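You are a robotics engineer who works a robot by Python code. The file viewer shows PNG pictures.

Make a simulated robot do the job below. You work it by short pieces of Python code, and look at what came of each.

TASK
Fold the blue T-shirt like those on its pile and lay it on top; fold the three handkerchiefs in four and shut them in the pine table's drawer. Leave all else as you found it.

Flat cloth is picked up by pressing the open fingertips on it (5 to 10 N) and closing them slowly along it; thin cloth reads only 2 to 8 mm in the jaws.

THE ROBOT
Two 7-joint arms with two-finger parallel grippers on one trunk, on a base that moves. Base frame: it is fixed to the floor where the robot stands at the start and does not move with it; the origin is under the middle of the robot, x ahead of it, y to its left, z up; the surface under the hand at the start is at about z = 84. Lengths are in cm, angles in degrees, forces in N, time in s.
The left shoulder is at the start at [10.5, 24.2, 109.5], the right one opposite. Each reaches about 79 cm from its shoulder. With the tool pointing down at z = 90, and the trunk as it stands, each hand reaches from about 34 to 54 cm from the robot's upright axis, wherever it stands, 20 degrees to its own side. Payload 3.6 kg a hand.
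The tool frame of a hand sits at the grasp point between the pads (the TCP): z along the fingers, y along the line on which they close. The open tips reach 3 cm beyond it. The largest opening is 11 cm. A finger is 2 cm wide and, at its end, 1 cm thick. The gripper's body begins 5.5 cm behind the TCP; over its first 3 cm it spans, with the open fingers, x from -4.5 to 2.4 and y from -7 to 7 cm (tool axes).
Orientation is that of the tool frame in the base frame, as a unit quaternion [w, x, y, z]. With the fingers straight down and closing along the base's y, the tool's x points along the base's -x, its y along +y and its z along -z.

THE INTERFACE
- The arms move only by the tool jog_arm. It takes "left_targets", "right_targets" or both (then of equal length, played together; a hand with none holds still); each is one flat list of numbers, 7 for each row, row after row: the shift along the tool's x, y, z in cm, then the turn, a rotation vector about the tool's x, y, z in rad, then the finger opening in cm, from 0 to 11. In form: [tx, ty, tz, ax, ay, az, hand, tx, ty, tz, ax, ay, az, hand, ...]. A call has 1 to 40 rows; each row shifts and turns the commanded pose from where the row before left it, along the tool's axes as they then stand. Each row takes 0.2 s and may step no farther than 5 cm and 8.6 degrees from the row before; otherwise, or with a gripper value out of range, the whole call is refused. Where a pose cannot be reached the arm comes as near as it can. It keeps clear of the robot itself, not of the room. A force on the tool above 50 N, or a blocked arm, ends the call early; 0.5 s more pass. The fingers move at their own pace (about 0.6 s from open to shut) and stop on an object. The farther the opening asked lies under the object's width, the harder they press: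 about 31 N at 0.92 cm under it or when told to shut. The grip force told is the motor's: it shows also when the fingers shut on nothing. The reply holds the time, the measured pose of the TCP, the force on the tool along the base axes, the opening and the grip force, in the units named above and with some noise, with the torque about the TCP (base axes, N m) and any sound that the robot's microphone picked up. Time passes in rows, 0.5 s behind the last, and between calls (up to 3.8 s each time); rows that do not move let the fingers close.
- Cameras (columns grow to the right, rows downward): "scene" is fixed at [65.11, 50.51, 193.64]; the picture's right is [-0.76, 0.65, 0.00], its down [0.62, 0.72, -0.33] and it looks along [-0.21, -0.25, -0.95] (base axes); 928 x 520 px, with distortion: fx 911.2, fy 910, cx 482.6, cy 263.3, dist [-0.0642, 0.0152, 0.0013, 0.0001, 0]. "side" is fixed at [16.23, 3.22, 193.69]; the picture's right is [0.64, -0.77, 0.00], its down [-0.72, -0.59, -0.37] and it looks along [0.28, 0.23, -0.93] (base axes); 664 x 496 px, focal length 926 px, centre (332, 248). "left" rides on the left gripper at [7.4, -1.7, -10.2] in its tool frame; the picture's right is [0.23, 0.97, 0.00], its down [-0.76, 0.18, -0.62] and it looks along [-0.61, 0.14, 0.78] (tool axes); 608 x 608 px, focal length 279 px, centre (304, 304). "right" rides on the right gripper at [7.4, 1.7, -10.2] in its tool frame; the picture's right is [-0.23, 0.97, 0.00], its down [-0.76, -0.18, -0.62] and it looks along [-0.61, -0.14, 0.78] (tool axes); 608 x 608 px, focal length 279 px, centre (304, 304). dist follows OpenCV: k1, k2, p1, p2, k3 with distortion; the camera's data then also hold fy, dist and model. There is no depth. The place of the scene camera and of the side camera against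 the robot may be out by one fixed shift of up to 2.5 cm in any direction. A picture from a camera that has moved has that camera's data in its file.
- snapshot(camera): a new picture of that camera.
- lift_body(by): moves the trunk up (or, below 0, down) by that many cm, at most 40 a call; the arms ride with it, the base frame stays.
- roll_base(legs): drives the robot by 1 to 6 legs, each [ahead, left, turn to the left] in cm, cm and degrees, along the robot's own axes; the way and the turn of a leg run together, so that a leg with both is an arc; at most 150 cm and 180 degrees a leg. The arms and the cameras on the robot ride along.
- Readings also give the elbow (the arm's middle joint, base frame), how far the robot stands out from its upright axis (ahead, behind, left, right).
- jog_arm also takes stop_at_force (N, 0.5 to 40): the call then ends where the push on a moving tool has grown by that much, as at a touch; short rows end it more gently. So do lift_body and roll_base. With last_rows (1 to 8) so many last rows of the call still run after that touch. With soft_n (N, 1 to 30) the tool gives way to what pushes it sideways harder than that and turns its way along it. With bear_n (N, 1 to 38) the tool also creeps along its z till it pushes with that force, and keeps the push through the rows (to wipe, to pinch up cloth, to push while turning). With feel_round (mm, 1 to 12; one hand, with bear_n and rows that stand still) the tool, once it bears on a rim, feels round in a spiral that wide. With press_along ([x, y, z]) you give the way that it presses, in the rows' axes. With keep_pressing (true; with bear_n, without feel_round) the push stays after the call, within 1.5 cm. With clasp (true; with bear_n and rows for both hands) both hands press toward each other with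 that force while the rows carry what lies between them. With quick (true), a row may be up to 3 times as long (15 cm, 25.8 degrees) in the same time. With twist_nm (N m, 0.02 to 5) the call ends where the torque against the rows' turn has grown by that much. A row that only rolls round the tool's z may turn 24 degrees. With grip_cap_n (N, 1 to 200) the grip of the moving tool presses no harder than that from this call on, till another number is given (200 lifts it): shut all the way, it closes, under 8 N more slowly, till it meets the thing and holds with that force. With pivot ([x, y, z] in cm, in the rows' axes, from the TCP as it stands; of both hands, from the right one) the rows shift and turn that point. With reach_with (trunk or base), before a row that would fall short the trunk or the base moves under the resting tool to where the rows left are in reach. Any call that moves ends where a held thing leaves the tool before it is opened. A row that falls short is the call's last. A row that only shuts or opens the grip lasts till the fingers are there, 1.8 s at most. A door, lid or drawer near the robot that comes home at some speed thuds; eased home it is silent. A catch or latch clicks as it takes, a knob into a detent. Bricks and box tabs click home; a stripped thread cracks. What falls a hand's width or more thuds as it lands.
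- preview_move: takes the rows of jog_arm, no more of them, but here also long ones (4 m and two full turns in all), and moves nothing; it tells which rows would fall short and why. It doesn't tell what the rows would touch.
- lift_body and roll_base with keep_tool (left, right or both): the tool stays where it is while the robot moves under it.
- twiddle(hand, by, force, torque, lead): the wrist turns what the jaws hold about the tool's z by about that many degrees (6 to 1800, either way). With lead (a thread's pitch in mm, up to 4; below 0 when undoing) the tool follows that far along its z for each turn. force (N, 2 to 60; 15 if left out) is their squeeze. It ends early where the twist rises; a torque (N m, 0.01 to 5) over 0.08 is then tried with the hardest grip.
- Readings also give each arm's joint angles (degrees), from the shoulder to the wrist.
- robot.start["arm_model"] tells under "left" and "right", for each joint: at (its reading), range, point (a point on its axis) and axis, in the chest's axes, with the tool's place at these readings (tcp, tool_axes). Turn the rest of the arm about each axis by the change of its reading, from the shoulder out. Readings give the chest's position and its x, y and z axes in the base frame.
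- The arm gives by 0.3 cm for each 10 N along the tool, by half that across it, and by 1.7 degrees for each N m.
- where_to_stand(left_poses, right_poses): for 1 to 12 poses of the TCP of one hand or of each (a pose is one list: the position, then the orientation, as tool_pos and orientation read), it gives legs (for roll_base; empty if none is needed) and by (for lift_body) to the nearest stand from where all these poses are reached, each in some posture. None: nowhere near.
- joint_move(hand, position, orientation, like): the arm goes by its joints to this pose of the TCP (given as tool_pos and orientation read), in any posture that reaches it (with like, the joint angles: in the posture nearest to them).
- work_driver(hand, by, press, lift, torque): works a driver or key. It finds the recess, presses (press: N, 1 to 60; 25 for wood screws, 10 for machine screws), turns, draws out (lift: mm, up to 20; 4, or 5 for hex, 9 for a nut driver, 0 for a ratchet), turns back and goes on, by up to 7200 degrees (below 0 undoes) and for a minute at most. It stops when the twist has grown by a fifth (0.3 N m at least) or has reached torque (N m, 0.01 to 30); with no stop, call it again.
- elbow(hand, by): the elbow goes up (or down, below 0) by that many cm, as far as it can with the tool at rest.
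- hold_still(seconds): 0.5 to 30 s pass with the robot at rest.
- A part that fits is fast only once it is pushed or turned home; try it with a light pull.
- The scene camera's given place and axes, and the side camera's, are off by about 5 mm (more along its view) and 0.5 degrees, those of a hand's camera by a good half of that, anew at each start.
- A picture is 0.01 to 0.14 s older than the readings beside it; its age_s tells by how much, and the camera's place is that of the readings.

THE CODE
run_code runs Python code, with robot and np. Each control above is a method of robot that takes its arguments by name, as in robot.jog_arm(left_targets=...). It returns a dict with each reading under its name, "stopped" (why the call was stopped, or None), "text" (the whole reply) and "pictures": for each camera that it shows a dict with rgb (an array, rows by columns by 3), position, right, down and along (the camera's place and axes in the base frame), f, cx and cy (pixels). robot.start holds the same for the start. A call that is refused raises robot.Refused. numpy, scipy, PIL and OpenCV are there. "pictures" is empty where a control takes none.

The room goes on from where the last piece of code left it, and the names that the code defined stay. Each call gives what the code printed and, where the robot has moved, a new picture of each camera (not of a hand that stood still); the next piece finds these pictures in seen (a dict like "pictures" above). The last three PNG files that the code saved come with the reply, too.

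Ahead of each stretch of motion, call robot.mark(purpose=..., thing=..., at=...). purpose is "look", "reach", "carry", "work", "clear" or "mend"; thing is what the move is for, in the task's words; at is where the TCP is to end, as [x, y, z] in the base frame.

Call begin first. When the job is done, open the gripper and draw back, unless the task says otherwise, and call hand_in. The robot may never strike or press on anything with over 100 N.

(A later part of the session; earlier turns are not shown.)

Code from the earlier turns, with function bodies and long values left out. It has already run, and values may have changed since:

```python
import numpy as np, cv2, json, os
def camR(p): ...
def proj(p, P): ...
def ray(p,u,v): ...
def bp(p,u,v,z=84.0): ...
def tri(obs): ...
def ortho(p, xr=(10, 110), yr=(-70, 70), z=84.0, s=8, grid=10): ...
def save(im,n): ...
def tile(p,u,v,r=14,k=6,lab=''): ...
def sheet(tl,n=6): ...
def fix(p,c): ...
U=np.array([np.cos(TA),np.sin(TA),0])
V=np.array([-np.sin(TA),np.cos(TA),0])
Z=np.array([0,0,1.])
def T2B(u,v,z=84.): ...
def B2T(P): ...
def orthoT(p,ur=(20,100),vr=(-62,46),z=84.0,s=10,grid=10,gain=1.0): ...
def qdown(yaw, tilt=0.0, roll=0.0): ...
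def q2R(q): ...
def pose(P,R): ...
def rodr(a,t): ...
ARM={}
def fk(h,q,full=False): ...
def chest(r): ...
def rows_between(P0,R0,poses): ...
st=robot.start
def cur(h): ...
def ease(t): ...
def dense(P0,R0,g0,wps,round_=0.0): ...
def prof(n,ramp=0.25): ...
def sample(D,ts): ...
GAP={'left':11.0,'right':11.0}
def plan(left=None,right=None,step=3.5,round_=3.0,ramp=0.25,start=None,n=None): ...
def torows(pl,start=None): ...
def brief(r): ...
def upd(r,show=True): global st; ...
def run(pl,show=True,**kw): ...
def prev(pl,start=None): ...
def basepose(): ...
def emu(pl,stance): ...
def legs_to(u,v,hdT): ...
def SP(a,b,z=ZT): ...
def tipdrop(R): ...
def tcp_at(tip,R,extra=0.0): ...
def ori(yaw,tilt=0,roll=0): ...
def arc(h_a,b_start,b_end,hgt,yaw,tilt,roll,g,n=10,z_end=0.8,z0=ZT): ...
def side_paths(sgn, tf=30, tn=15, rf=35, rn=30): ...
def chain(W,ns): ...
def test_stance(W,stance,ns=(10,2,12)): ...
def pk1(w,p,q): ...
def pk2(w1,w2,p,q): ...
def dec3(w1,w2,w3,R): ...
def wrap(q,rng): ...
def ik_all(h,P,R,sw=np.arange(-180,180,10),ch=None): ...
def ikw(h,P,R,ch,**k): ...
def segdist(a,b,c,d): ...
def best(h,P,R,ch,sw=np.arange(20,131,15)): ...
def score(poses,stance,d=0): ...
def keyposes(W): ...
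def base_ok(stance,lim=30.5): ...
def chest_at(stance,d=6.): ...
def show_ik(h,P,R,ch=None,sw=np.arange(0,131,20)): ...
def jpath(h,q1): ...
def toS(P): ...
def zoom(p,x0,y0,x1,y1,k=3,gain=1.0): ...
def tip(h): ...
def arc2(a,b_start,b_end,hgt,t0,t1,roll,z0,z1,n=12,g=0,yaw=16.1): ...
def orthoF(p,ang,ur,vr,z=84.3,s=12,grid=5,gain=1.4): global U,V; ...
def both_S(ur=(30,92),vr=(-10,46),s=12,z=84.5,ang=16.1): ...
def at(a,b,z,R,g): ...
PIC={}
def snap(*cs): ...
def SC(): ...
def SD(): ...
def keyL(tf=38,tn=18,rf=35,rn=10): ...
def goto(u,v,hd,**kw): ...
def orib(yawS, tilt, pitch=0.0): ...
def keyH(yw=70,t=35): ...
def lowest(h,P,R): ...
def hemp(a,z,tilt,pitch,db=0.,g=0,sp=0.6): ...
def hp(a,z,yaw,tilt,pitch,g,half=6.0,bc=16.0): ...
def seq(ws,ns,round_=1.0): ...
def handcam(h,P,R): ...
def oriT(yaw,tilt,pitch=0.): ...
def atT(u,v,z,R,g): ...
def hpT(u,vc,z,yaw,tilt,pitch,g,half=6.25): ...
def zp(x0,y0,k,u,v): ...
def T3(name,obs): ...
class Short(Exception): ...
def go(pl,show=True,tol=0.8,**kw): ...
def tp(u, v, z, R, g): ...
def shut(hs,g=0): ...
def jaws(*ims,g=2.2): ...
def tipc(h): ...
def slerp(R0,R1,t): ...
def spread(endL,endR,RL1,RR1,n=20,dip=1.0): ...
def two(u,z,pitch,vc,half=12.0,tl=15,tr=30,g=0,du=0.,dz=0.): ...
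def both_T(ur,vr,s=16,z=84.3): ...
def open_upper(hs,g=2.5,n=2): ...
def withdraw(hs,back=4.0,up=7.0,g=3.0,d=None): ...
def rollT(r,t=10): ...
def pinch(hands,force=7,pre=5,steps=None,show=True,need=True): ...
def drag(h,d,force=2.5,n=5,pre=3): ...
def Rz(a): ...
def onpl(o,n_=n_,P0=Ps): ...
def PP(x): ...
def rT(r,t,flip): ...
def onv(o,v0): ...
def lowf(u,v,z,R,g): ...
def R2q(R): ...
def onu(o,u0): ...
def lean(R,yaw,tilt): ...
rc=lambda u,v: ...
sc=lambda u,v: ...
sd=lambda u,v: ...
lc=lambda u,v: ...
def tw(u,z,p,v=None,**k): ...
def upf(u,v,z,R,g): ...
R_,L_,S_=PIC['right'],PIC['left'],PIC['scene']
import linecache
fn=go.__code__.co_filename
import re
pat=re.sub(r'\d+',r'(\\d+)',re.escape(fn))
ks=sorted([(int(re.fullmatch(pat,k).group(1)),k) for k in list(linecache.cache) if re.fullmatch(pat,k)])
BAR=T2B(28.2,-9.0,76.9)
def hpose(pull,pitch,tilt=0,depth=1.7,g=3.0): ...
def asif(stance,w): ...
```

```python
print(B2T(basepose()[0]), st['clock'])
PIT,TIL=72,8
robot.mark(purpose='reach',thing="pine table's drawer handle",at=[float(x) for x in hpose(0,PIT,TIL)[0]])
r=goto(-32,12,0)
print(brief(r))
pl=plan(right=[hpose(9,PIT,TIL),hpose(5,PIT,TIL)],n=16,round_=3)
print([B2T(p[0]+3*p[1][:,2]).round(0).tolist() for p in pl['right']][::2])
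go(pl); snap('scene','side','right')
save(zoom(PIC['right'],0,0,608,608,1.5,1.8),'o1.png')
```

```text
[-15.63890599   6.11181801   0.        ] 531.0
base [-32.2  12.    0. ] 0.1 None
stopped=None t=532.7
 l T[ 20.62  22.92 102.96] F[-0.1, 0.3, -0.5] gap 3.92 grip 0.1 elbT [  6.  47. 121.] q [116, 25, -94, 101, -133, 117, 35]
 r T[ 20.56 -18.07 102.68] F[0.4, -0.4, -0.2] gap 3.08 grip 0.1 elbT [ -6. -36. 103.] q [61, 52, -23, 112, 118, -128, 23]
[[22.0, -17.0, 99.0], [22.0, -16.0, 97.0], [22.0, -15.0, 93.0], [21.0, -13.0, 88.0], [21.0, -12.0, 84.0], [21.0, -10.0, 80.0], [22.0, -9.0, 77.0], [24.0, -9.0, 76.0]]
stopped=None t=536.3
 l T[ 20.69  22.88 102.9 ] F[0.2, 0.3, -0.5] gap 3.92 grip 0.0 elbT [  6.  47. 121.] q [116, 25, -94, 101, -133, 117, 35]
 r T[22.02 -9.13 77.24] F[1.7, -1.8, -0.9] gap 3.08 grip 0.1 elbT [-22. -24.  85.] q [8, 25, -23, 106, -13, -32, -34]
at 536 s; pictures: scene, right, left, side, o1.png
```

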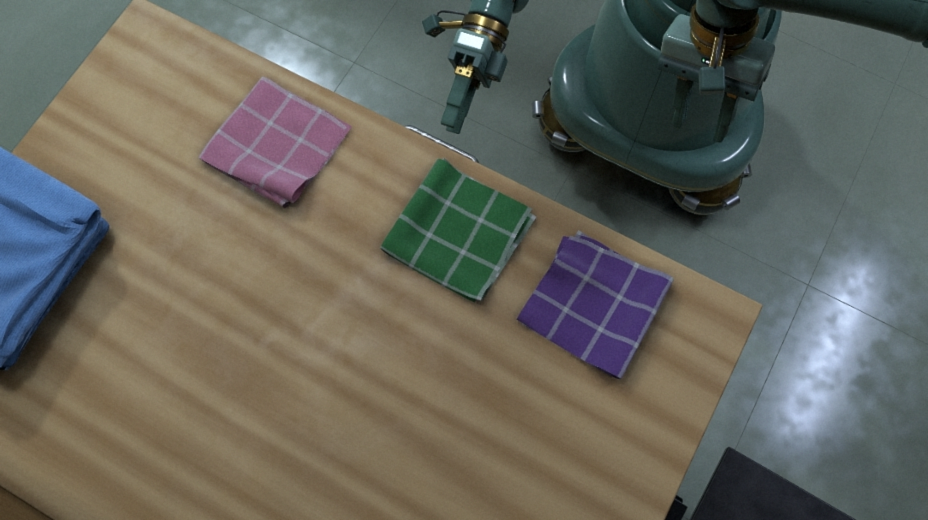

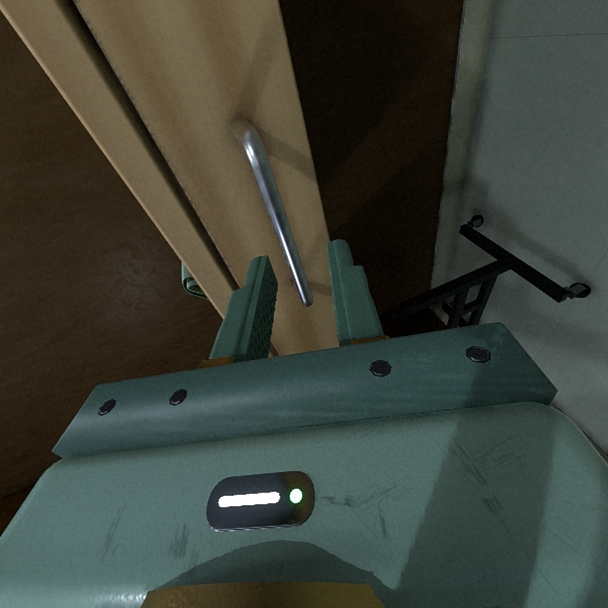

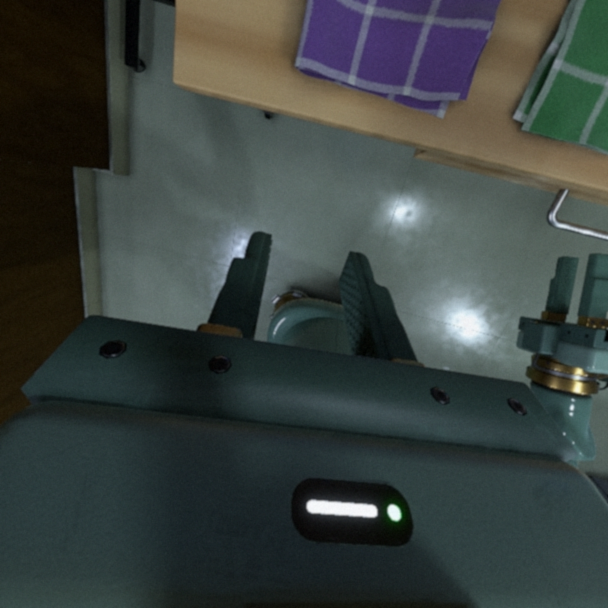

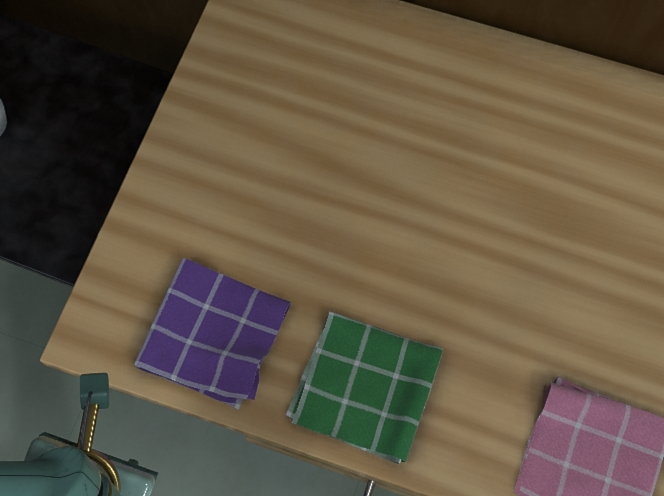

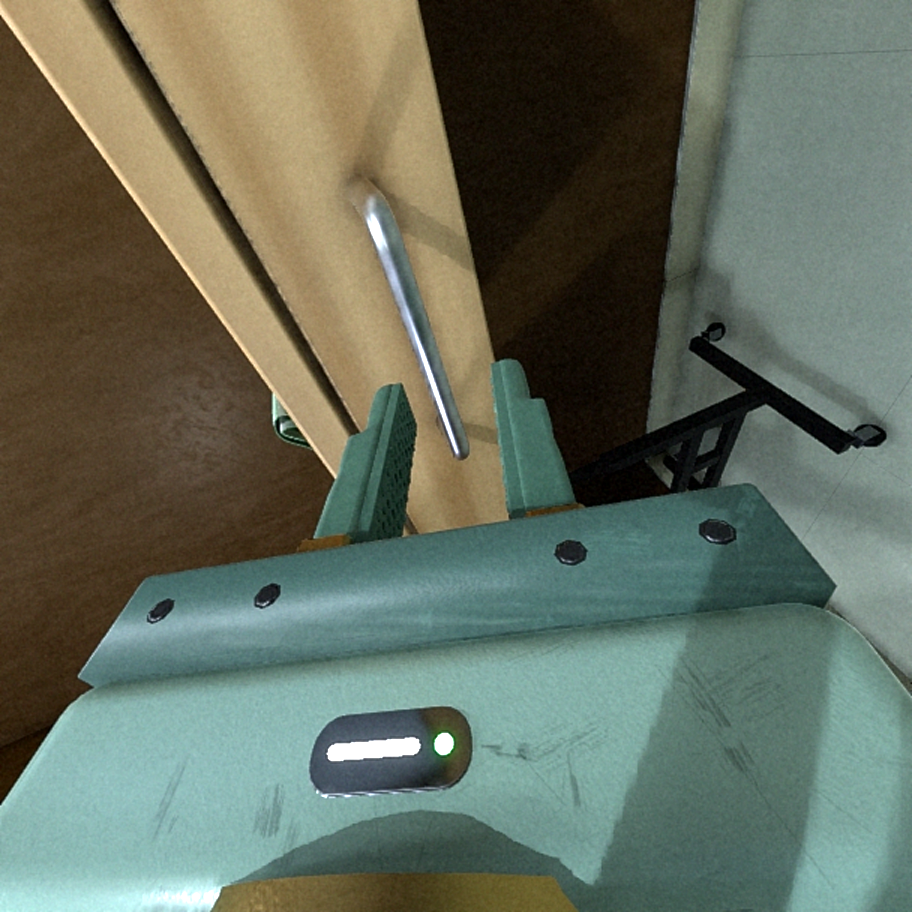

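```python
p=PIC['right']
print([proj(p,T2B(28.2,v,76.9)).round(0) for v in (-14.9,-9,-3.2)])
for px in [(250,138),(280,222),(308,303)]: print(px,onu((p,)+px,28.2))
T3('a',[(p,249,136),(R_,*zp(430,40,5,302,92))]); T3('b',[(p,309,304),(R_,*zp(430,40,5,440,591)),(PIC['left'],549,219)])
for nm,px in [('front top',(140,108)),('front bottom',(297,100)),('slab bottom',(125,104)),('slab top',(80,108)),('post',(241,126))]: print(nm,onu((p,)+px,31.2))
print(B2T(p['position']))
```

```text
[array([241., 126.]), array([278., 233.]), array([300., 298.])]
(250, 138) [ 28.2        -14.30514656  76.67298356]
(280, 222) [28.2        -9.63586454 76.55650086]
(308, 303) [28.2        -2.32133688 76.44333886]
a [ 28.2 -14.6  76.6] [0.23 0.23]
b [34.3 -3.5 78.4] [ 5.73  6.06 10.71]
front top [ 31.2        -16.45232697  81.0297496 ]
front bottom [ 31.2        -14.55620231  73.12617572]
slab bottom [ 31.2        -16.77302442  81.56790524]
slab top [ 31.2        -17.15792285  83.47432082]
post [ 31.2        -14.31083852  76.59523161]
[ 12.82435612 -17.85789433  78.44      ]
at 536 s; pictures: none, as the robot has not moved
```

```python
BAR=T2B(28.2,-9.0,76.6)
r=go(plan(right=[hpose(0,PIT,TIL)],n=4),stop_at_force=6)
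if r['stopped']: raise Short('touched')
r=shut(['right'])
if r['right_finger_gap']<0.4: raise Short('no bar')
robot.mark(purpose='work',thing="pine table's drawer",at=[float(x) for x in hpose(26,PIT,TIL)[0]])
P0,R0=cur('right'); H0=P0.copy()
r=go(plan(right=[(P0-U*10,R0,0)],n=10),soft_n=6,tol=1.5)
snap('scene','side','right','left')
```

```text
stopped=None t=538.7
 l T[ 20.68  22.88 102.9 ] F[0.0, 0.3, -0.5] gap 3.92 grip 0.0 elbT [  6.  47. 121.] q [116, 25, -94, 101, -133, 117, 35]
 r T[26.97 -9.22 77.05] F[1.6, -1.8, -0.8] gap 3.08 grip 0.0 elbT [-17. -23.  85.] q [17, 24, -26, 96, -11, -30, -35]
stopped=None t=539.2
 l T[ 20.71  22.87 102.9 ] F[-0.1, 0.2, -0.5] gap 3.92 grip 0.0 elbT [  6.  47. 121.] q [116, 25, -94, 101, -133, 117, 35]
 r T[26.83 -9.28 76.69] F[-0.7, -2.6, -2.3] gap 0.97 grip 31.7 elbT [-17. -24.  85.] q [17, 24, -26, 96, -10, -30, -35]
stopped=None t=541.6
 l T[ 20.86  22.87 102.81] F[0.0, 0.3, -0.5] gap 3.92 grip 0.0 elbT [  6.  47. 121.] q [116, 25, -94, 101, -133, 117, 35]
 r T[17.51 -9.15 76.75] F[12.9, 5.4, -5.3] gap 0.97 grip 30.9 elbT [-26. -24.  85.] q [-1, 25, -21, 113, -17, -32, -34]
at 542 s; pictures: scene, right, side
```

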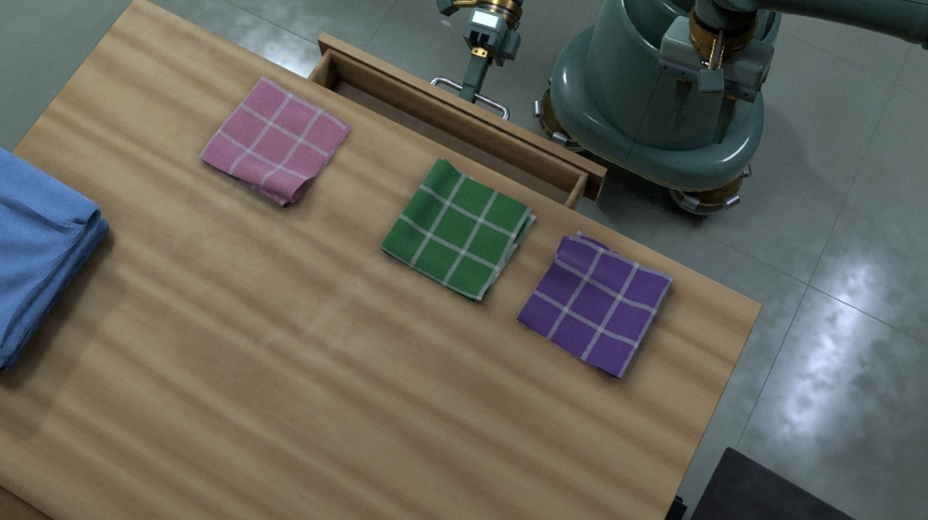

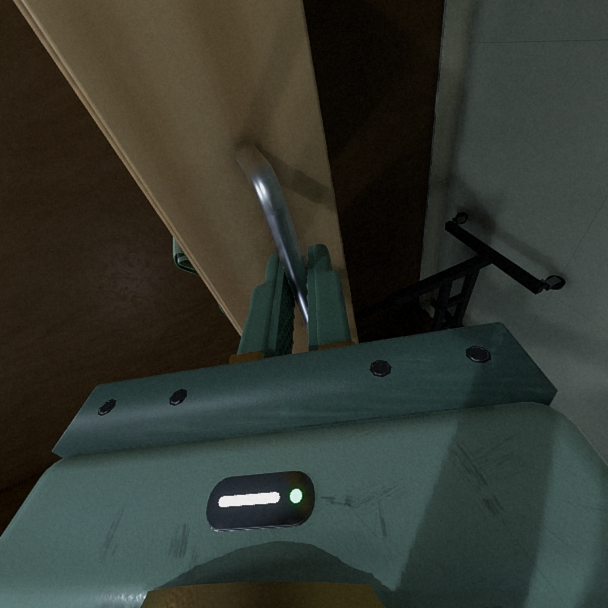

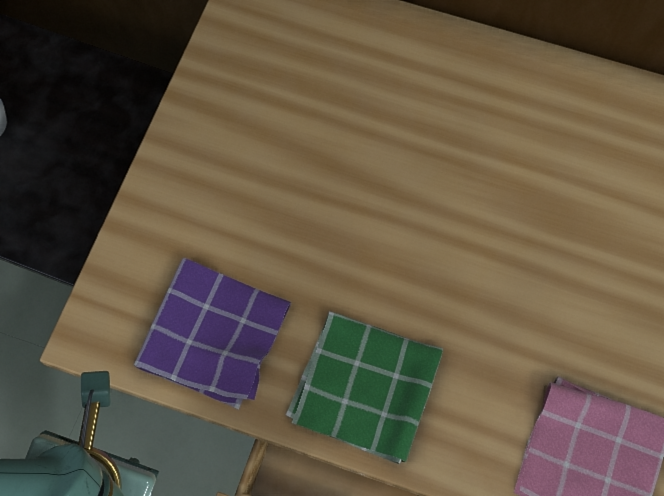

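```python
r=robot.hold_still(seconds=0.5) if False else None
print(st['clock'], B2T(cur('right')[0]))
P,R=cur('right'); pull=float((H0-P)@U); print('out',pull)
if pull<12:
    r=go(plan(right=[(P-U*(27.5-pull),R,0)],n=16),soft_n=6,stop_at_force=12,tol=2.0)
    print(r['text'][-400:])
print('out',float((H0-cur('right')[0])@U)); snap('scene','side','right','left')
```

```text
541.6 [17.51032948 -9.15469069 76.75      ]
out 9.32186413531104
stopped=None t=549.3
 l T[ 20.81  22.93 102.83] F[0.1, 0.5, -0.6] gap 3.92 grip 0.1 elbT [  6.  47. 121.] q [116, 25, -94, 101, -133, 117, 35]
 r T[-0.74 -8.92 76.81] F[11.5, 8.1, -0.9] gap 0.97 grip 31.1 elbT [-45. -18.  92.] q [-41, 11, -7, 129, -47, -6, -36]
40.7, 11.1, -7.3, 128.7, -46.9, -6.3, -35.5]
right_elbow: [-36.01, -32.82, 92.31]
right joints allow a turn about the tool's z of: [270.0, -200.0]
trunk travel left (down, up): [-25.2, 51.1]
robot x, y, heading: [-34.39, -0.2, 20.9]
stands out: [60.0, 30.0, 41.0, 35.0]
chest position: [-27.49, 2.44, 113.93]
chest axes: [[0.9158, 0.351, -0.1949], [-0.358, 0.9337, -0.0005], [0.1818, 0.0703, 0.9808]]
out 27.567745813413666
at 549 s; pictures: scene, right, side
```

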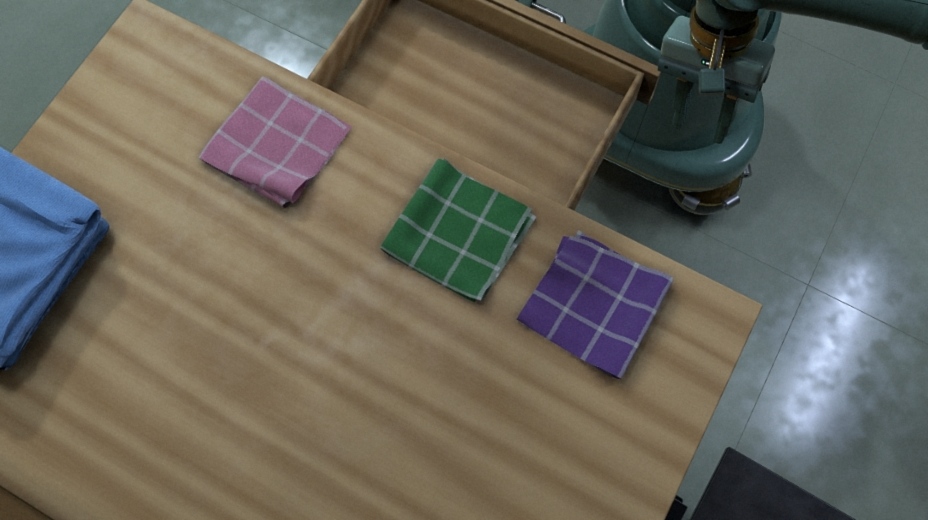

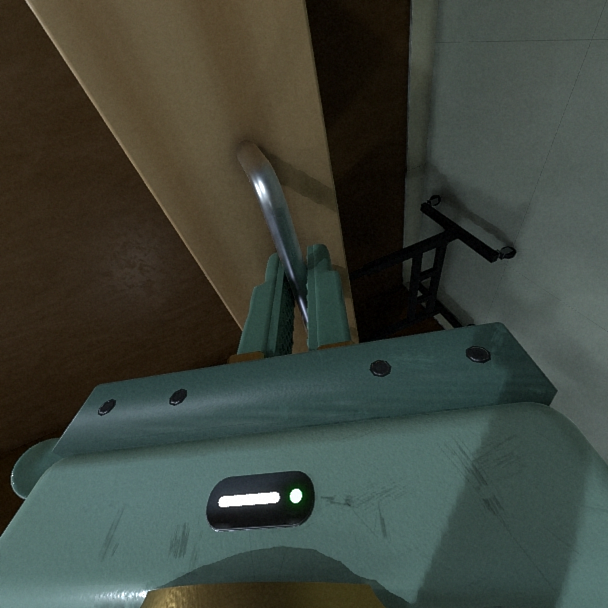

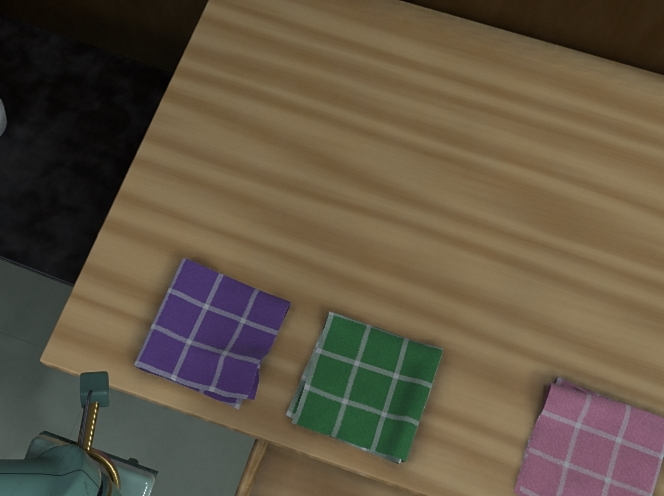

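```python
DR=dict(PIC)
save(np.hstack([orthoT(SC(),(-2,36),(-34,18),z,12,5,1.5) for z in (74.3,80.3)]),'o1.png')
save(zoom(SC(),290,0,690,240,3,1.7),'o2.png')
save(np.vstack([orthoT(SC(),(30,54),(-38,34),84.5,16,5,1.5),orthoT(SD(),(30,54),(-38,34),84.5,16,5,1.5)]),'o3.png')
```

```text
at 549 s; pictures: o1.png, o2.png, o3.png
```

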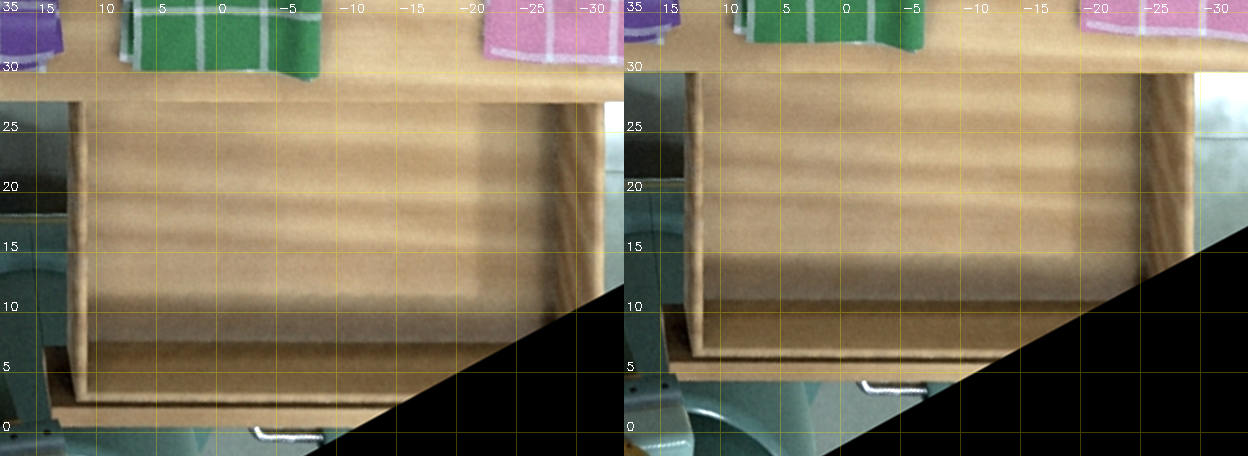

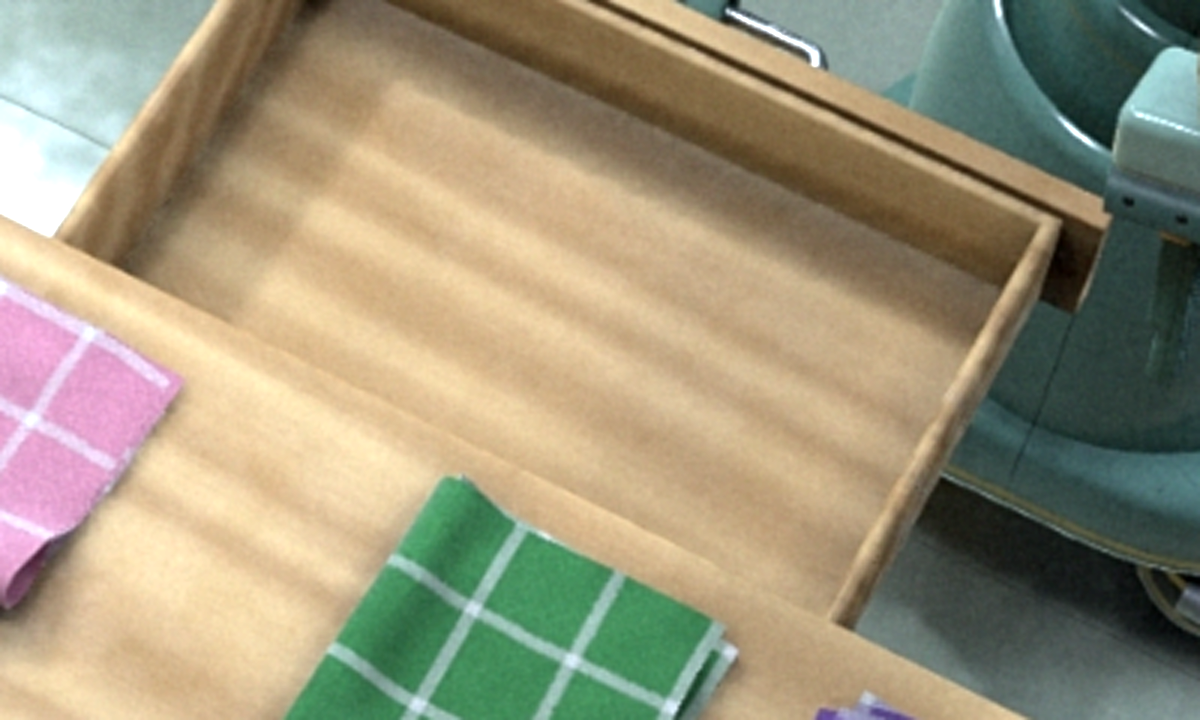

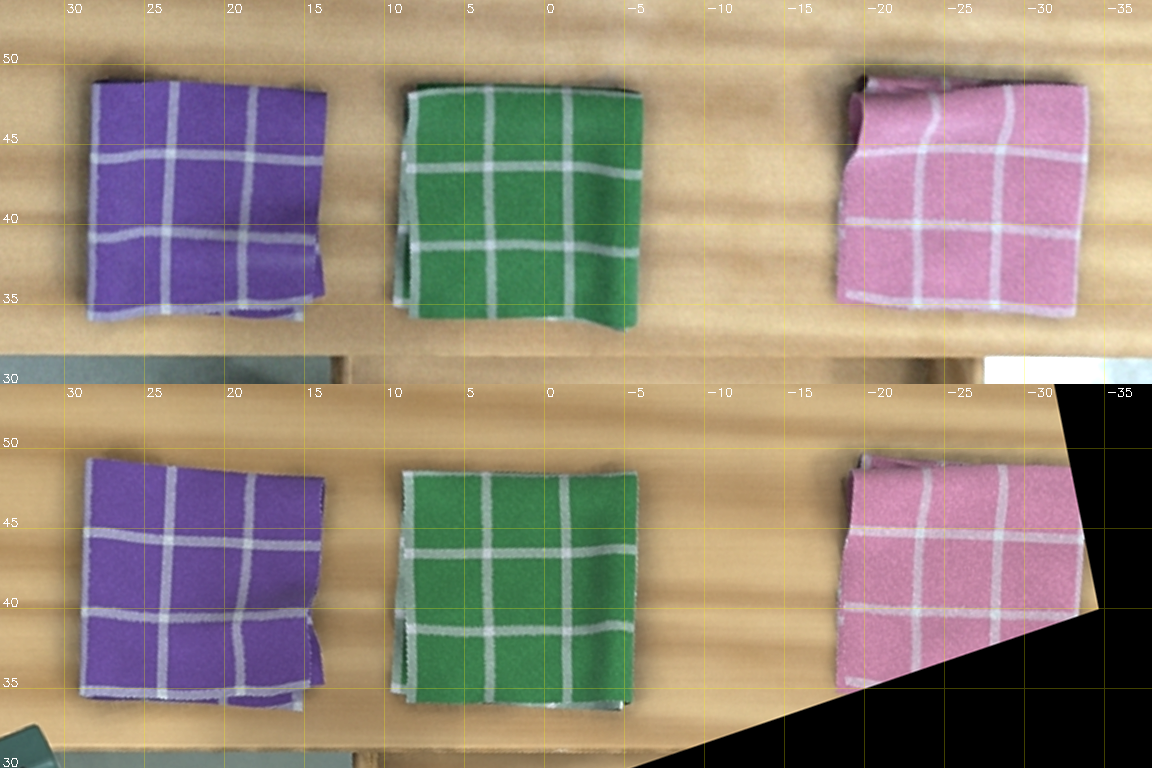

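```python
STN=(-21,12,0); TT=10
def lay_path(sg,u,vfree,zf,flip,L=12.7,t=TT,rmax=35,zend=1.5,yaw=0):
    """sg=+1: free edges toward +v"""
    out=[]
    for s,z,r in [(-0.3,L+3,5),(1.2,L-0.6,8),(5.0,L-3.6,18),(9.5,L*0.42,28),(L-0.6,zend+0.6,rmax)]:
        out.append(tp(u,vfree-sg*s,zf+z,Rz(yaw)@rT(sg*r,t,flip),0))
    return out
for fl in (0,1):
    for nm,h,ws in [('green','right',[tp(41.2,-4,84.6,rT(8,TT,fl),5),tp(41,-1,101,rT(8,TT,fl),0)]+lay_path(1,19,7.4,74.3,fl)),
                    ('pink','right',[tp(41.5,-31.5,84.6,rT(8,TT,fl),5),tp(41,-28,101,rT(8,TT,fl),0)]+lay_path(1,19,7.4,75.3,fl)),
                    ('purple','left',[tp(41.5,26.5,84.6,rT(-8,TT,fl),5),tp(41,23,101,rT(-8,TT,fl),0)]+lay_path(-1,19,-24.2,74.3,fl))]:
        print(nm,fl,[float(score([{h:w[:2]}],STN,-4)[0]) for w in ws])
for fl in (0,1):
    print('flip',fl); show_ik('right',*tp(41.2,-4,84.6,rT(8,TT,fl),5)[:2],ch=chest_at(STN,-4),sw=np.arange(20,101,20))
P,R=cur('right')
for fl in (0,1):
    RG=rT(8,TT,fl)
    ws=[(P-U*3.8,R,3),(P-U*5+Z*1.5-V*1,oriT(90,TIL,45),3),tp(0,-11,86,oriT(90+(25 if fl else -25),5,15),4),tp(29.5,-4,93,RG,5)]
    pl=plan(right=ws,n=30,round_=2); print(fl,prev(pl)[:300])
```

```text
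green 0 [29.0, 27.1, 18.9, 16.9, 12.8, 15.1, 21.5]
pink 0 [36.3, 31.0, 18.8, 16.5, 12.1, 14.1, 20.2]
purple 0 [29.7, 27.6, -1.0, -1.0, -1.0, 5.9, 14.7]
green 1 [29.0, 27.1, 18.9, 16.9, 12.8, 15.1, 21.5]
pink 1 [41.0, 30.9, 18.8, 16.5, 12.1, 14.1, 20.2]
purple 1 [29.7, 27.6, -1.0, -1.0, -1.0, 5.9, 14.7]
flip 0
  right 40 [121, 18, -143, 77, 138, -47, 51] m 4 elb [ 17. -20. 122.]
  right 40 [121, 18, -143, 77, -66, 47, -154] m 4 elb [ 17. -20. 122.]
  right 60 [112, 26, -123, 77, 122, -61, 63] m 24 elb [ 17. -24. 117.]
  right 60 [112, 26, -123, 77, -91, 61, -150] m 22 elb [ 17. -24. 117.]
  right 80 [99, 31, -101, 77, 111, -77, 70] m 46 elb [ 16. -26. 112.]
  right 80 [99, 31, -101, 77, -113, 77, -153] m 19 elb [ 16. -26. 112.]
  right 100 [85, 30, -78, 77, 102, -93, 74] m 53 elb [ 15. -26. 106.]
  right 100 [85, 30, -78, 77, -133, 93, -162] m 10 elb [ 15. -26. 106.]
flip 1
  right 40 [121, 18, -143, 77, 138, -47, -129] m 4 elb [ 17. -20. 122.]
  right 40 [121, 18, -143, 77, -66, 47, 26] m 4 elb [ 17. -20. 122.]
  right 60 [112, 26, -123, 77, 122, -61, -117] m 24 elb [ 17. -24. 117.]
  right 60 [112, 26, -123, 77, -91, 61, 30] m 24 elb [ 17. -24. 117.]
  right 80 [99, 30, -101, 77, 111, -77, -110] m 46 elb [ 16. -26. 112.]
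  right 80 [99, 30, -101, 77, -113, 77, 27] m 46 elb [ 16. -26. 112.]
  right 100 [85, 30, -78, 77, 102, -93, -106] m 53 elb [ 15. -26. 106.]
  right 100 [85, 30, -78, 77, -133, 93, 18] m 31 elb [ 15. -26. 106.]
0 right hand would fall short: row 8, 9, 10, 11, 12, 13, 14, 15, 16, 17, 18, 19, 20, 21, 22, 23, 24, 25, 26, 27, 28, 29 (row 8: joint 4 at its end (1 is at the shoulder); short by 0.4 cm and 3.0 degrees; another posture of the arm reaches the last pose; with reach_with the robot looks for a place from
1 right hand would fall short: row 9, 10, 11, 12, 13, 14, 15, 16, 17, 18, 19, 20, 21, 22, 23, 24, 25, 27 (row 9: joint 4 at its end (1 is at the shoulder); short by 0.6 cm and 5.0 degrees; another posture of the arm reaches the last pose; with reach_with the robot looks for a place from which the rows
at 549 s; pictures: scene, side
```

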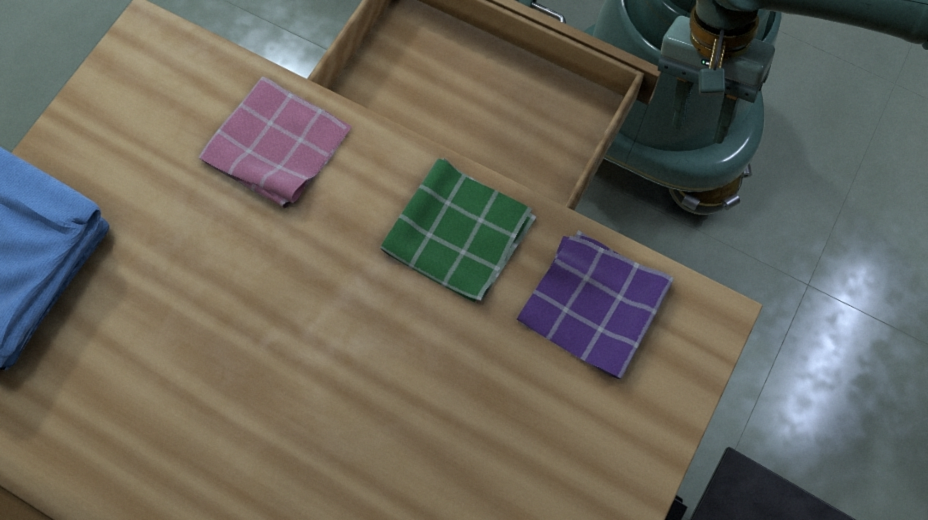

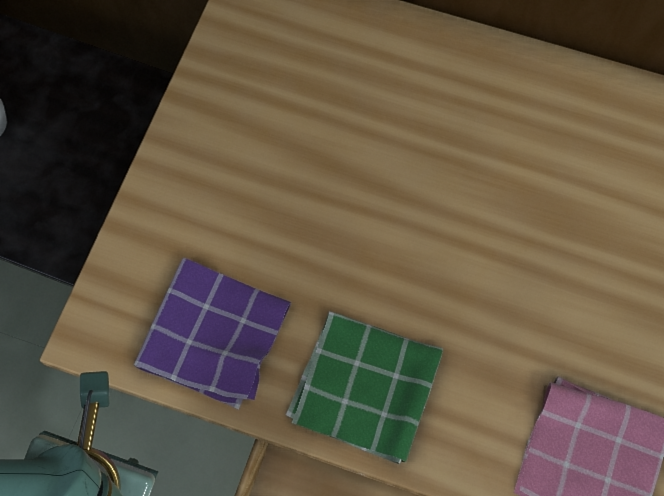

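```python
P,R=cur('right')
def rise(fl,a,dv):
    RG=rT(8,TT,fl)
    return [(P-U*3.8,R,3),(P-U*4.5+Z*3-V*dv*0.5,oriT(90,a,55),3),tp(2,-9-dv,87,oriT(90+(20 if fl else -20),a*0.8,28),4),tp(29.5,-4,93,RG,5)]
res={}
for fl in (0,1):
  for a,dv in [(25,4),(35,4),(35,8),(45,4)]:
    pl=plan(right=rise(fl,a,dv),n=28,round_=2); t=prev(pl); print(fl,a,dv,t[:200])
for nm,h,ws in [('pink','right',lay_path(1,19,-9.5,74.3,0,rmax=15)),('purple','left',lay_path(-1,19,-7.3,75.3,1,rmax=20))]:
    print(nm,[float(score([{h:w[:2]}],STN,-4)[0]) for w in ws])
```

```text
0 25 4 right hand would fall short: row 8, 9, 10, 11, 12, 13, 14, 15, 16, 17, 18, 19, 20, 21, 22, 23, 24, 25, 26, 27 (row 8: joint 4 at its end (1 is at the shoulder); short by 0.5 cm and 2.0 degrees; anothe
0 35 4 right hand would fall short: row 10, 11, 12, 13, 14, 15, 16, 17, 18, 19, 20, 21, 22, 23, 24, 25, 26, 27, 28 (row 10: joint 4 at its end (1 is at the shoulder); short by 1.1 cm and 3.0 degrees; another
0 35 8 right hand would fall short: row 11, 12, 13, 14, 15, 16, 17, 18, 19, 20, 21, 22, 23, 24, 25, 26, 27, 28 (row 11: joint 4 at its end (1 is at the shoulder); short by 1.8 cm and 5.0 degrees; another pos
0 45 4 right hand would fall short: row 12, 13, 14, 15, 16, 17, 18, 19, 20, 21, 22, 23, 24, 25, 26, 27, 28 (row 12: joint 1, 4 at its end (1 is at the shoulder); short by 2.4 cm and 7.0 degrees; another post
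1 25 4 right hand would fall short: row 9, 10, 11, 12, 13, 14, 15, 16, 17, 18, 19, 20 (row 9: joint 4 at its end (1 is at the shoulder); short by 1.4 cm and 4.0 degrees; another posture of the arm reaches th
1 35 4 right hand would fall short: row 11, 12, 13, 14, 15, 16, 17 (row 11: joint 4 at its end (1 is at the shoulder); short by 1.8 cm and 5.0 degrees; another posture of the arm reaches the last pose; with 
1 35 8 right hand would fall short: row 12, 13, 14, 15, 16 (row 12: joint 4 at its end (1 is at the shoulder); short by 2.4 cm and 6.0 degrees; another posture of the arm reaches the last pose; with reach_wi
1 45 4 every row is in reach
pink [7.1, 8.3, 13.4, 25.0, 24.4]
purple [4.0, 8.8, 23.0, 29.8, 28.2]
at 549 s; pictures: scene, side
```

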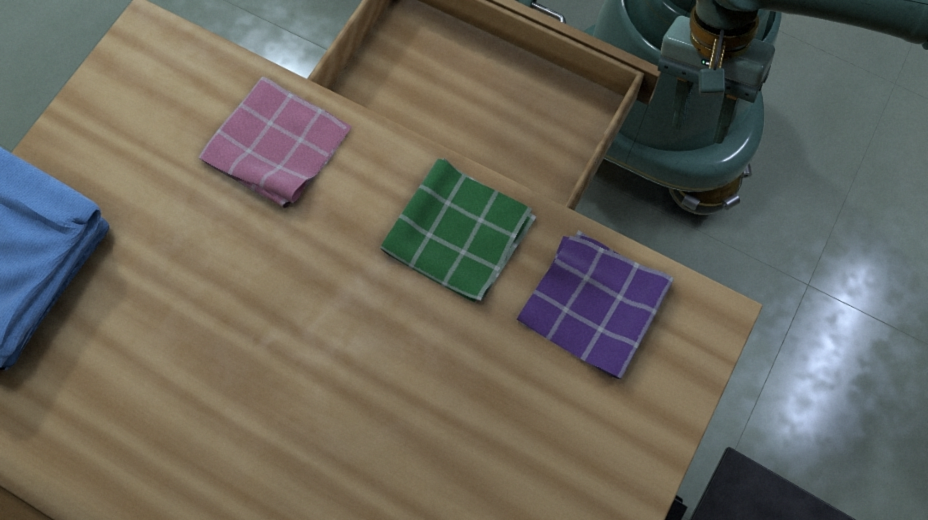

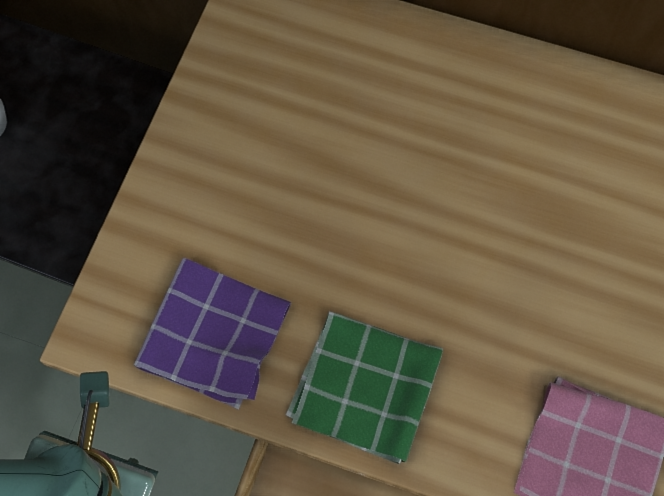

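```python
OUTD=27.5
def boxes(o=None):
    o=OUTD if o is None else o; f=31.2-o
    return {'panel':((f,-31.5,73),(f+2,14.5,81.2)),'front':((f+2,-29.3,73),(f+3.3,12.6,80.2)),'lwall':((f+2,11.4,73),(31,12.6,80.2)),'rwall':((f+2,-29.4,73),(31,-28.2,80.2)),
            'floor':((f+2,-29,73),(60,12,74.3)),'slab':((31,-56.7,81.5),(96,40.2,84)),'bar':((f-3.5,-15.3,76.1),(f-2.5,-2.7,77.1)),'p1':((f-3,-15.3,76.1),(f,-14.3,77.1)),'p2':((f-3,-3.7,76.1),(f,-2.7,77.1))}
def handpts(h,g):
    s=-1.7 if h=='left' else 1.7; o={}
    o['fing']=np.array([[x,sg*(g/2+y*(1+(3-z)/8.5*1.0)),z] for x in (-1,0,1) for sg in (-1,1) for y in (0,0.5,1) for z in np.arange(-5.5,3.1,0.5)])
    o['body']=np.array([[x,y,z] for x in (-4.5,-1,2.4) for y in np.linspace(-7,7,15) for z in (-5.5,-7,-8.5,-11)])
    o['cam']=np.array([[7.4+x,s+y,-10.2+z] for x in (-2.2,0,2.2) for y in (-2.2,0,2.2) for z in (-2.2,0,2.2)])
    o['wrist']=np.array([[5.2*np.cos(a),5.2*np.sin(a),z] for a in np.arange(0,6.28,0.5) for z in (-12,-16,-20,-24)])
    return o
MT=np.array([U,V,Z])
def clear(pl,o=None,lim=2.5):
    for h,ws in pl.items():
        out={}
        for i,(P,R,g) in enumerate(ws):
            for pn,pts in handpts(h,g).items():
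                X=(P+pts@R.T)@MT.T
                for bn,(lo,hi) in boxes(o).items():
                    d=np.maximum(np.array(lo)-X,X-np.array(hi)); dd=np.where((d>0).any(1),np.linalg.norm(np.maximum(d,0),axis=1),d.max(1)).min()
                    if dd<lim and dd<out.get((pn,bn),(99,))[0]: out[(pn,bn)]=(round(float(dd),1),i)
        print(h,out)
pl=plan(right=rise(1,45,4),n=28,round_=2); clear(pl)
print([B2T(p[0]+3*p[1][:,2]).round(0).tolist() for p in pl['right']][:20])
for nm,h,ws in [('green','right',lay_path(1,19,7.4,74.3,1)),('pink','right',lay_path(1,19,-9.5,74.3,1,rmax=15)),('purple','left',lay_path(-1,19,-7.3,75.3,1,rmax=20))]:
    clear({h:ws}); show_ik(h,*ws[0][:2],ch=chest_at(STN,-4),sw=np.arange(30,121,30))
```

```text
right {('fing', 'panel'): (1.8, 0), ('fing', 'bar'): (-0.4, 1)}
[[1.0, -8.0, 76.0], [0.0, -8.0, 76.0], [-1.0, -9.0, 76.0], [-2.0, -8.0, 76.0], [-2.0, -9.0, 76.0], [-2.0, -9.0, 77.0], [-3.0, -9.0, 77.0], [-3.0, -9.0, 78.0], [-3.0, -9.0, 78.0], [-3.0, -9.0, 79.0], [-2.0, -10.0, 80.0], [-1.0, -10.0, 82.0], [-0.0, -11.0, 84.0], [1.0, -12.0, 85.0], [2.0, -13.0, 87.0], [4.0, -12.0, 88.0], [7.0, -11.0, 88.0], [10.0, -10.0, 89.0], [12.0, -10.0, 89.0], [15.0, -9.0, 90.0]]
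right {('fing', 'floor'): (1.4, 4)}
  right 30 [142, 7, -135, 125, 109, -42, -66] m 12 elb [ 12. -14. 133.]
  right 30 [142, 7, -135, 125, -93, 42, 93] m 12 elb [ 12. -14. 133.]
  right 60 [121, 21, -113, 125, 106, -75, -55] m 19 elb [ 16. -21. 123.]
  right 60 [121, 21, -113, 125, -116, 75, 83] m 19 elb [ 16. -21. 123.]
  right 90 [93, 26, -87, 125, 109, -110, -45] m 19 elb [ 17. -23. 110.]
  right 90 [93, 26, -87, 125, -142, 110, 63] m 19 elb [ 17. -23. 110.]
  right 120 [67, 18, -61, 125, 126, -156, -25] m 8 elb [ 14. -20.  98.]
right {('fing', 'floor'): (1.7, 4), ('body', 'rwall'): (2.0, 4)}
  right 60 [140, 50, -140, 137, 101, -63, -82] m 7 elb [  6. -35. 126.]
  right 60 [140, 50, -140, 137, -113, 63, 64] m 7 elb [  6. -35. 126.]
  right 60 [-40, 131, 40, 137, 101, -63, -82] m 7 elb [  6. -35. 126.]
  right 60 [-40, 131, 40, 137, -113, 63, 64] m 7 elb [  6. -35. 126.]
  right 90 [96, 61, -89, 137, 107, -98, -73] m 7 elb [  5. -38. 112.]
  right 90 [96, 61, -89, 137, -133, 98, 46] m 7 elb [  5. -38. 112.]
  right 120 [53, 49, -40, 137, 122, -141, -58] m 7 elb [  4. -35.  99.]
left {('body', 'lwall'): (2.3, 4)}
  left 60 [113, -21, -103, 79, 119, -85, -56] m 2 elb [ 15.  23. 119.]
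  left 60 [113, -21, -103, 79, -111, 85, 75] m 2 elb [ 15.  23. 119.]
  left 90 [94, -19, -86, 79, 108, -111, -46] m 4 elb [ 16.  23. 110.]
  left 90 [94, -19, -86, 79, -144, 111, 61] m 4 elb [ 16.  23. 110.]
at 549 s; pictures: none, as the robot has not moved
```

```python
STN=(-21.5,6,0); b=B2T(basepose()[0]); du,dv=STN[0]-b[0],STN[1]-b[1]
P,R=cur('right')
ws=rise(1,45,4)[:3]+[tp(41.2-du,-4-dv,91.5,rT(8,TT,1),5)]
pl=plan(right=ws,left=[tp(41.5-du,26.5-dv,91.5,rT(-8,TT,1),5)],n=28,round_=2,start={'right':(P,R,3.0),'left':cur('left')+(GAP['left'],)})
t=prev(pl); print(t[:300]); clear(pl)
if t.startswith('every'):
    robot.mark(purpose='clear',thing="pine table's drawer handle",at=[float(x) for x in ws[0][0]])
    go({'right':[(P+U*0.3,R,3.0)]},show=False)
    robot.mark(purpose='reach',thing='green handkerchief',at=[float(x) for x in tp(41.2,-4,84.6,rT(8,TT,1),5)[0]])
    go(pl); snap('scene','side','left','right')
```

```text
every row is in reach
left {}
right {('fing', 'panel'): (1.4, 0), ('fing', 'bar'): (0.2, 1)}
PREVIEW: right hand would fall short: row 25, 26, 27, 28 (row 25: joint 1, 2 at its end (1 is at the shoulder); short by 2.1 cm and 4.0 degrees; another posture of the arm reaches the last pose; with reach_with the robot looks for a place from which the rows are in reach)
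Traceback (most recent call last):
  File "code198", line 10, in <module>
    go(pl); snap('scene','side','left','right')
    ~~^^^^
  File "code55", line 5, in go
    if not t.startswith('every'): print('PREVIEW:',t); raise Short('not run')
                                                       ^^^^^^^^^^^^^^^^^^^^^^
Short: not run
at 550 s; pictures: scene, right, side
```

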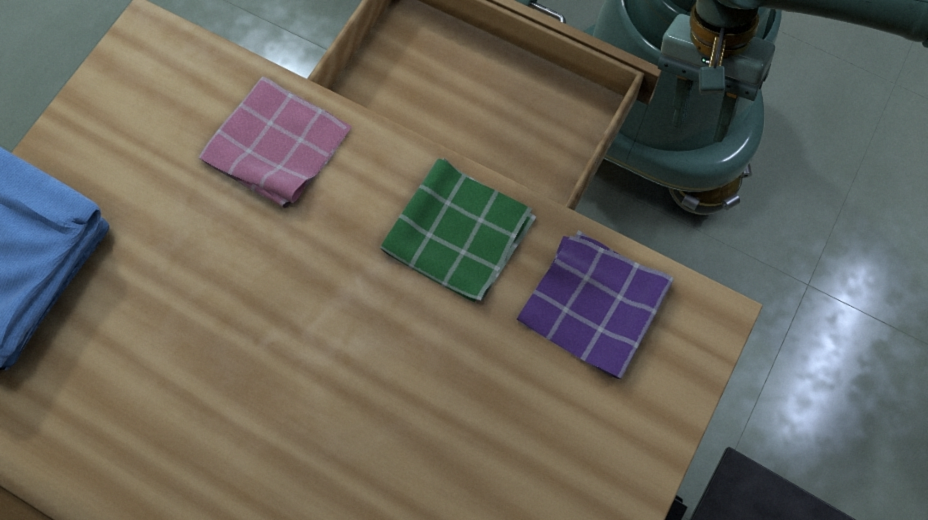

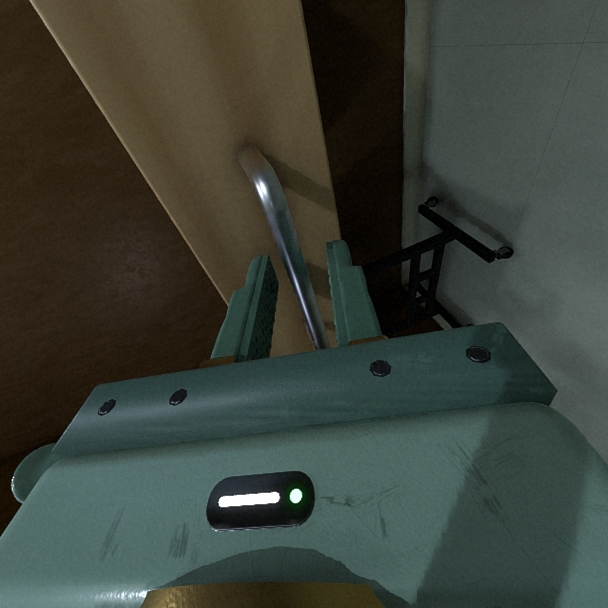

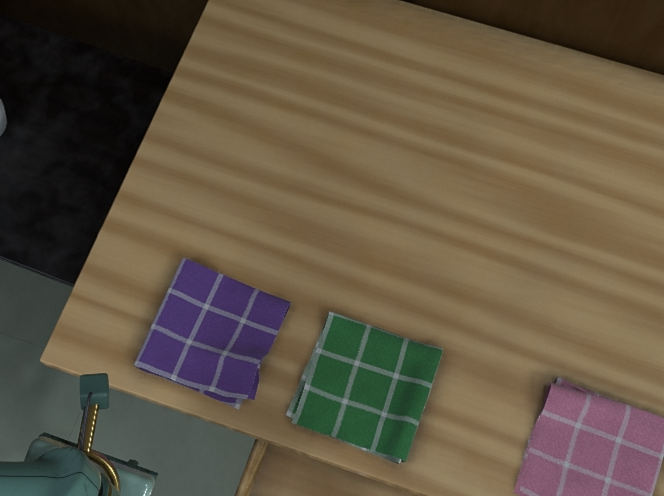

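```python
P,R=cur('right'); RH=rT(8,86,1)
ws=[(P-U*4.0,R,3),(T2B(-4.8,-9.5,83),slerp(R,RH,0.7),3.5),tp(6,-9,87.5,rT(8,80,1),4),tp(21,-4,89.5,rT(8,48,1),4.5),tp(41.2-du,-4-dv,91.5,rT(8,TT,1),5)]
pl=plan(right=ws,left=[tp(41.5-du,26.5-dv,91.5,rT(-8,TT,1),5)],n=28,round_=2)
t=prev(pl); print(t[:300]); clear(pl)
print([B2T(p[0]+3*p[1][:,2]).round(0).tolist() for p in pl['right']][:20])
S=chest(st); Sh=S[1]@ARM['right']['pt'][1]+S[0]; print([round(float(np.linalg.norm(p[0]-19*p[1][:,2]-Sh))) for p in pl['right']])
```

```text
right hand would fall short: row 15, 16, 17, 18, 19, 20, 21, 22, 23, 24, 25, 26, 27, 28 (row 15: joint 4 at its end (1 is at the shoulder); short by 0.7 cm and 2.0 degrees; another posture of the arm reaches the last pose; with reach_with the robot looks for a place from which the rows are in reach)
left {}
right {('fing', 'panel'): (1.8, 0), ('fing', 'bar'): (0.2, 1)}
[[1.0, -9.0, 76.0], [-0.0, -9.0, 76.0], [-2.0, -9.0, 76.0], [-2.0, -9.0, 76.0], [-2.0, -9.0, 77.0], [-2.0, -9.0, 78.0], [-2.0, -9.0, 79.0], [-2.0, -9.0, 79.0], [-2.0, -9.0, 80.0], [-2.0, -9.0, 81.0], [-2.0, -9.0, 82.0], [-1.0, -9.0, 83.0], [1.0, -9.0, 84.0], [3.0, -9.0, 86.0], [5.0, -9.0, 87.0], [8.0, -8.0, 88.0], [11.0, -7.0, 88.0], [14.0, -6.0, 89.0], [18.0, -5.0, 89.0], [21.0, -4.0, 89.0]]
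[31, 31, 31, 30, 30, 30, 29, 29, 28, 28, 28, 27, 26, 25, 24, 23, 23, 24, 26, 29, 33, 36, 40, 43, 46, 48, 50, 51]
at 550 s; pictures: scene, side
```

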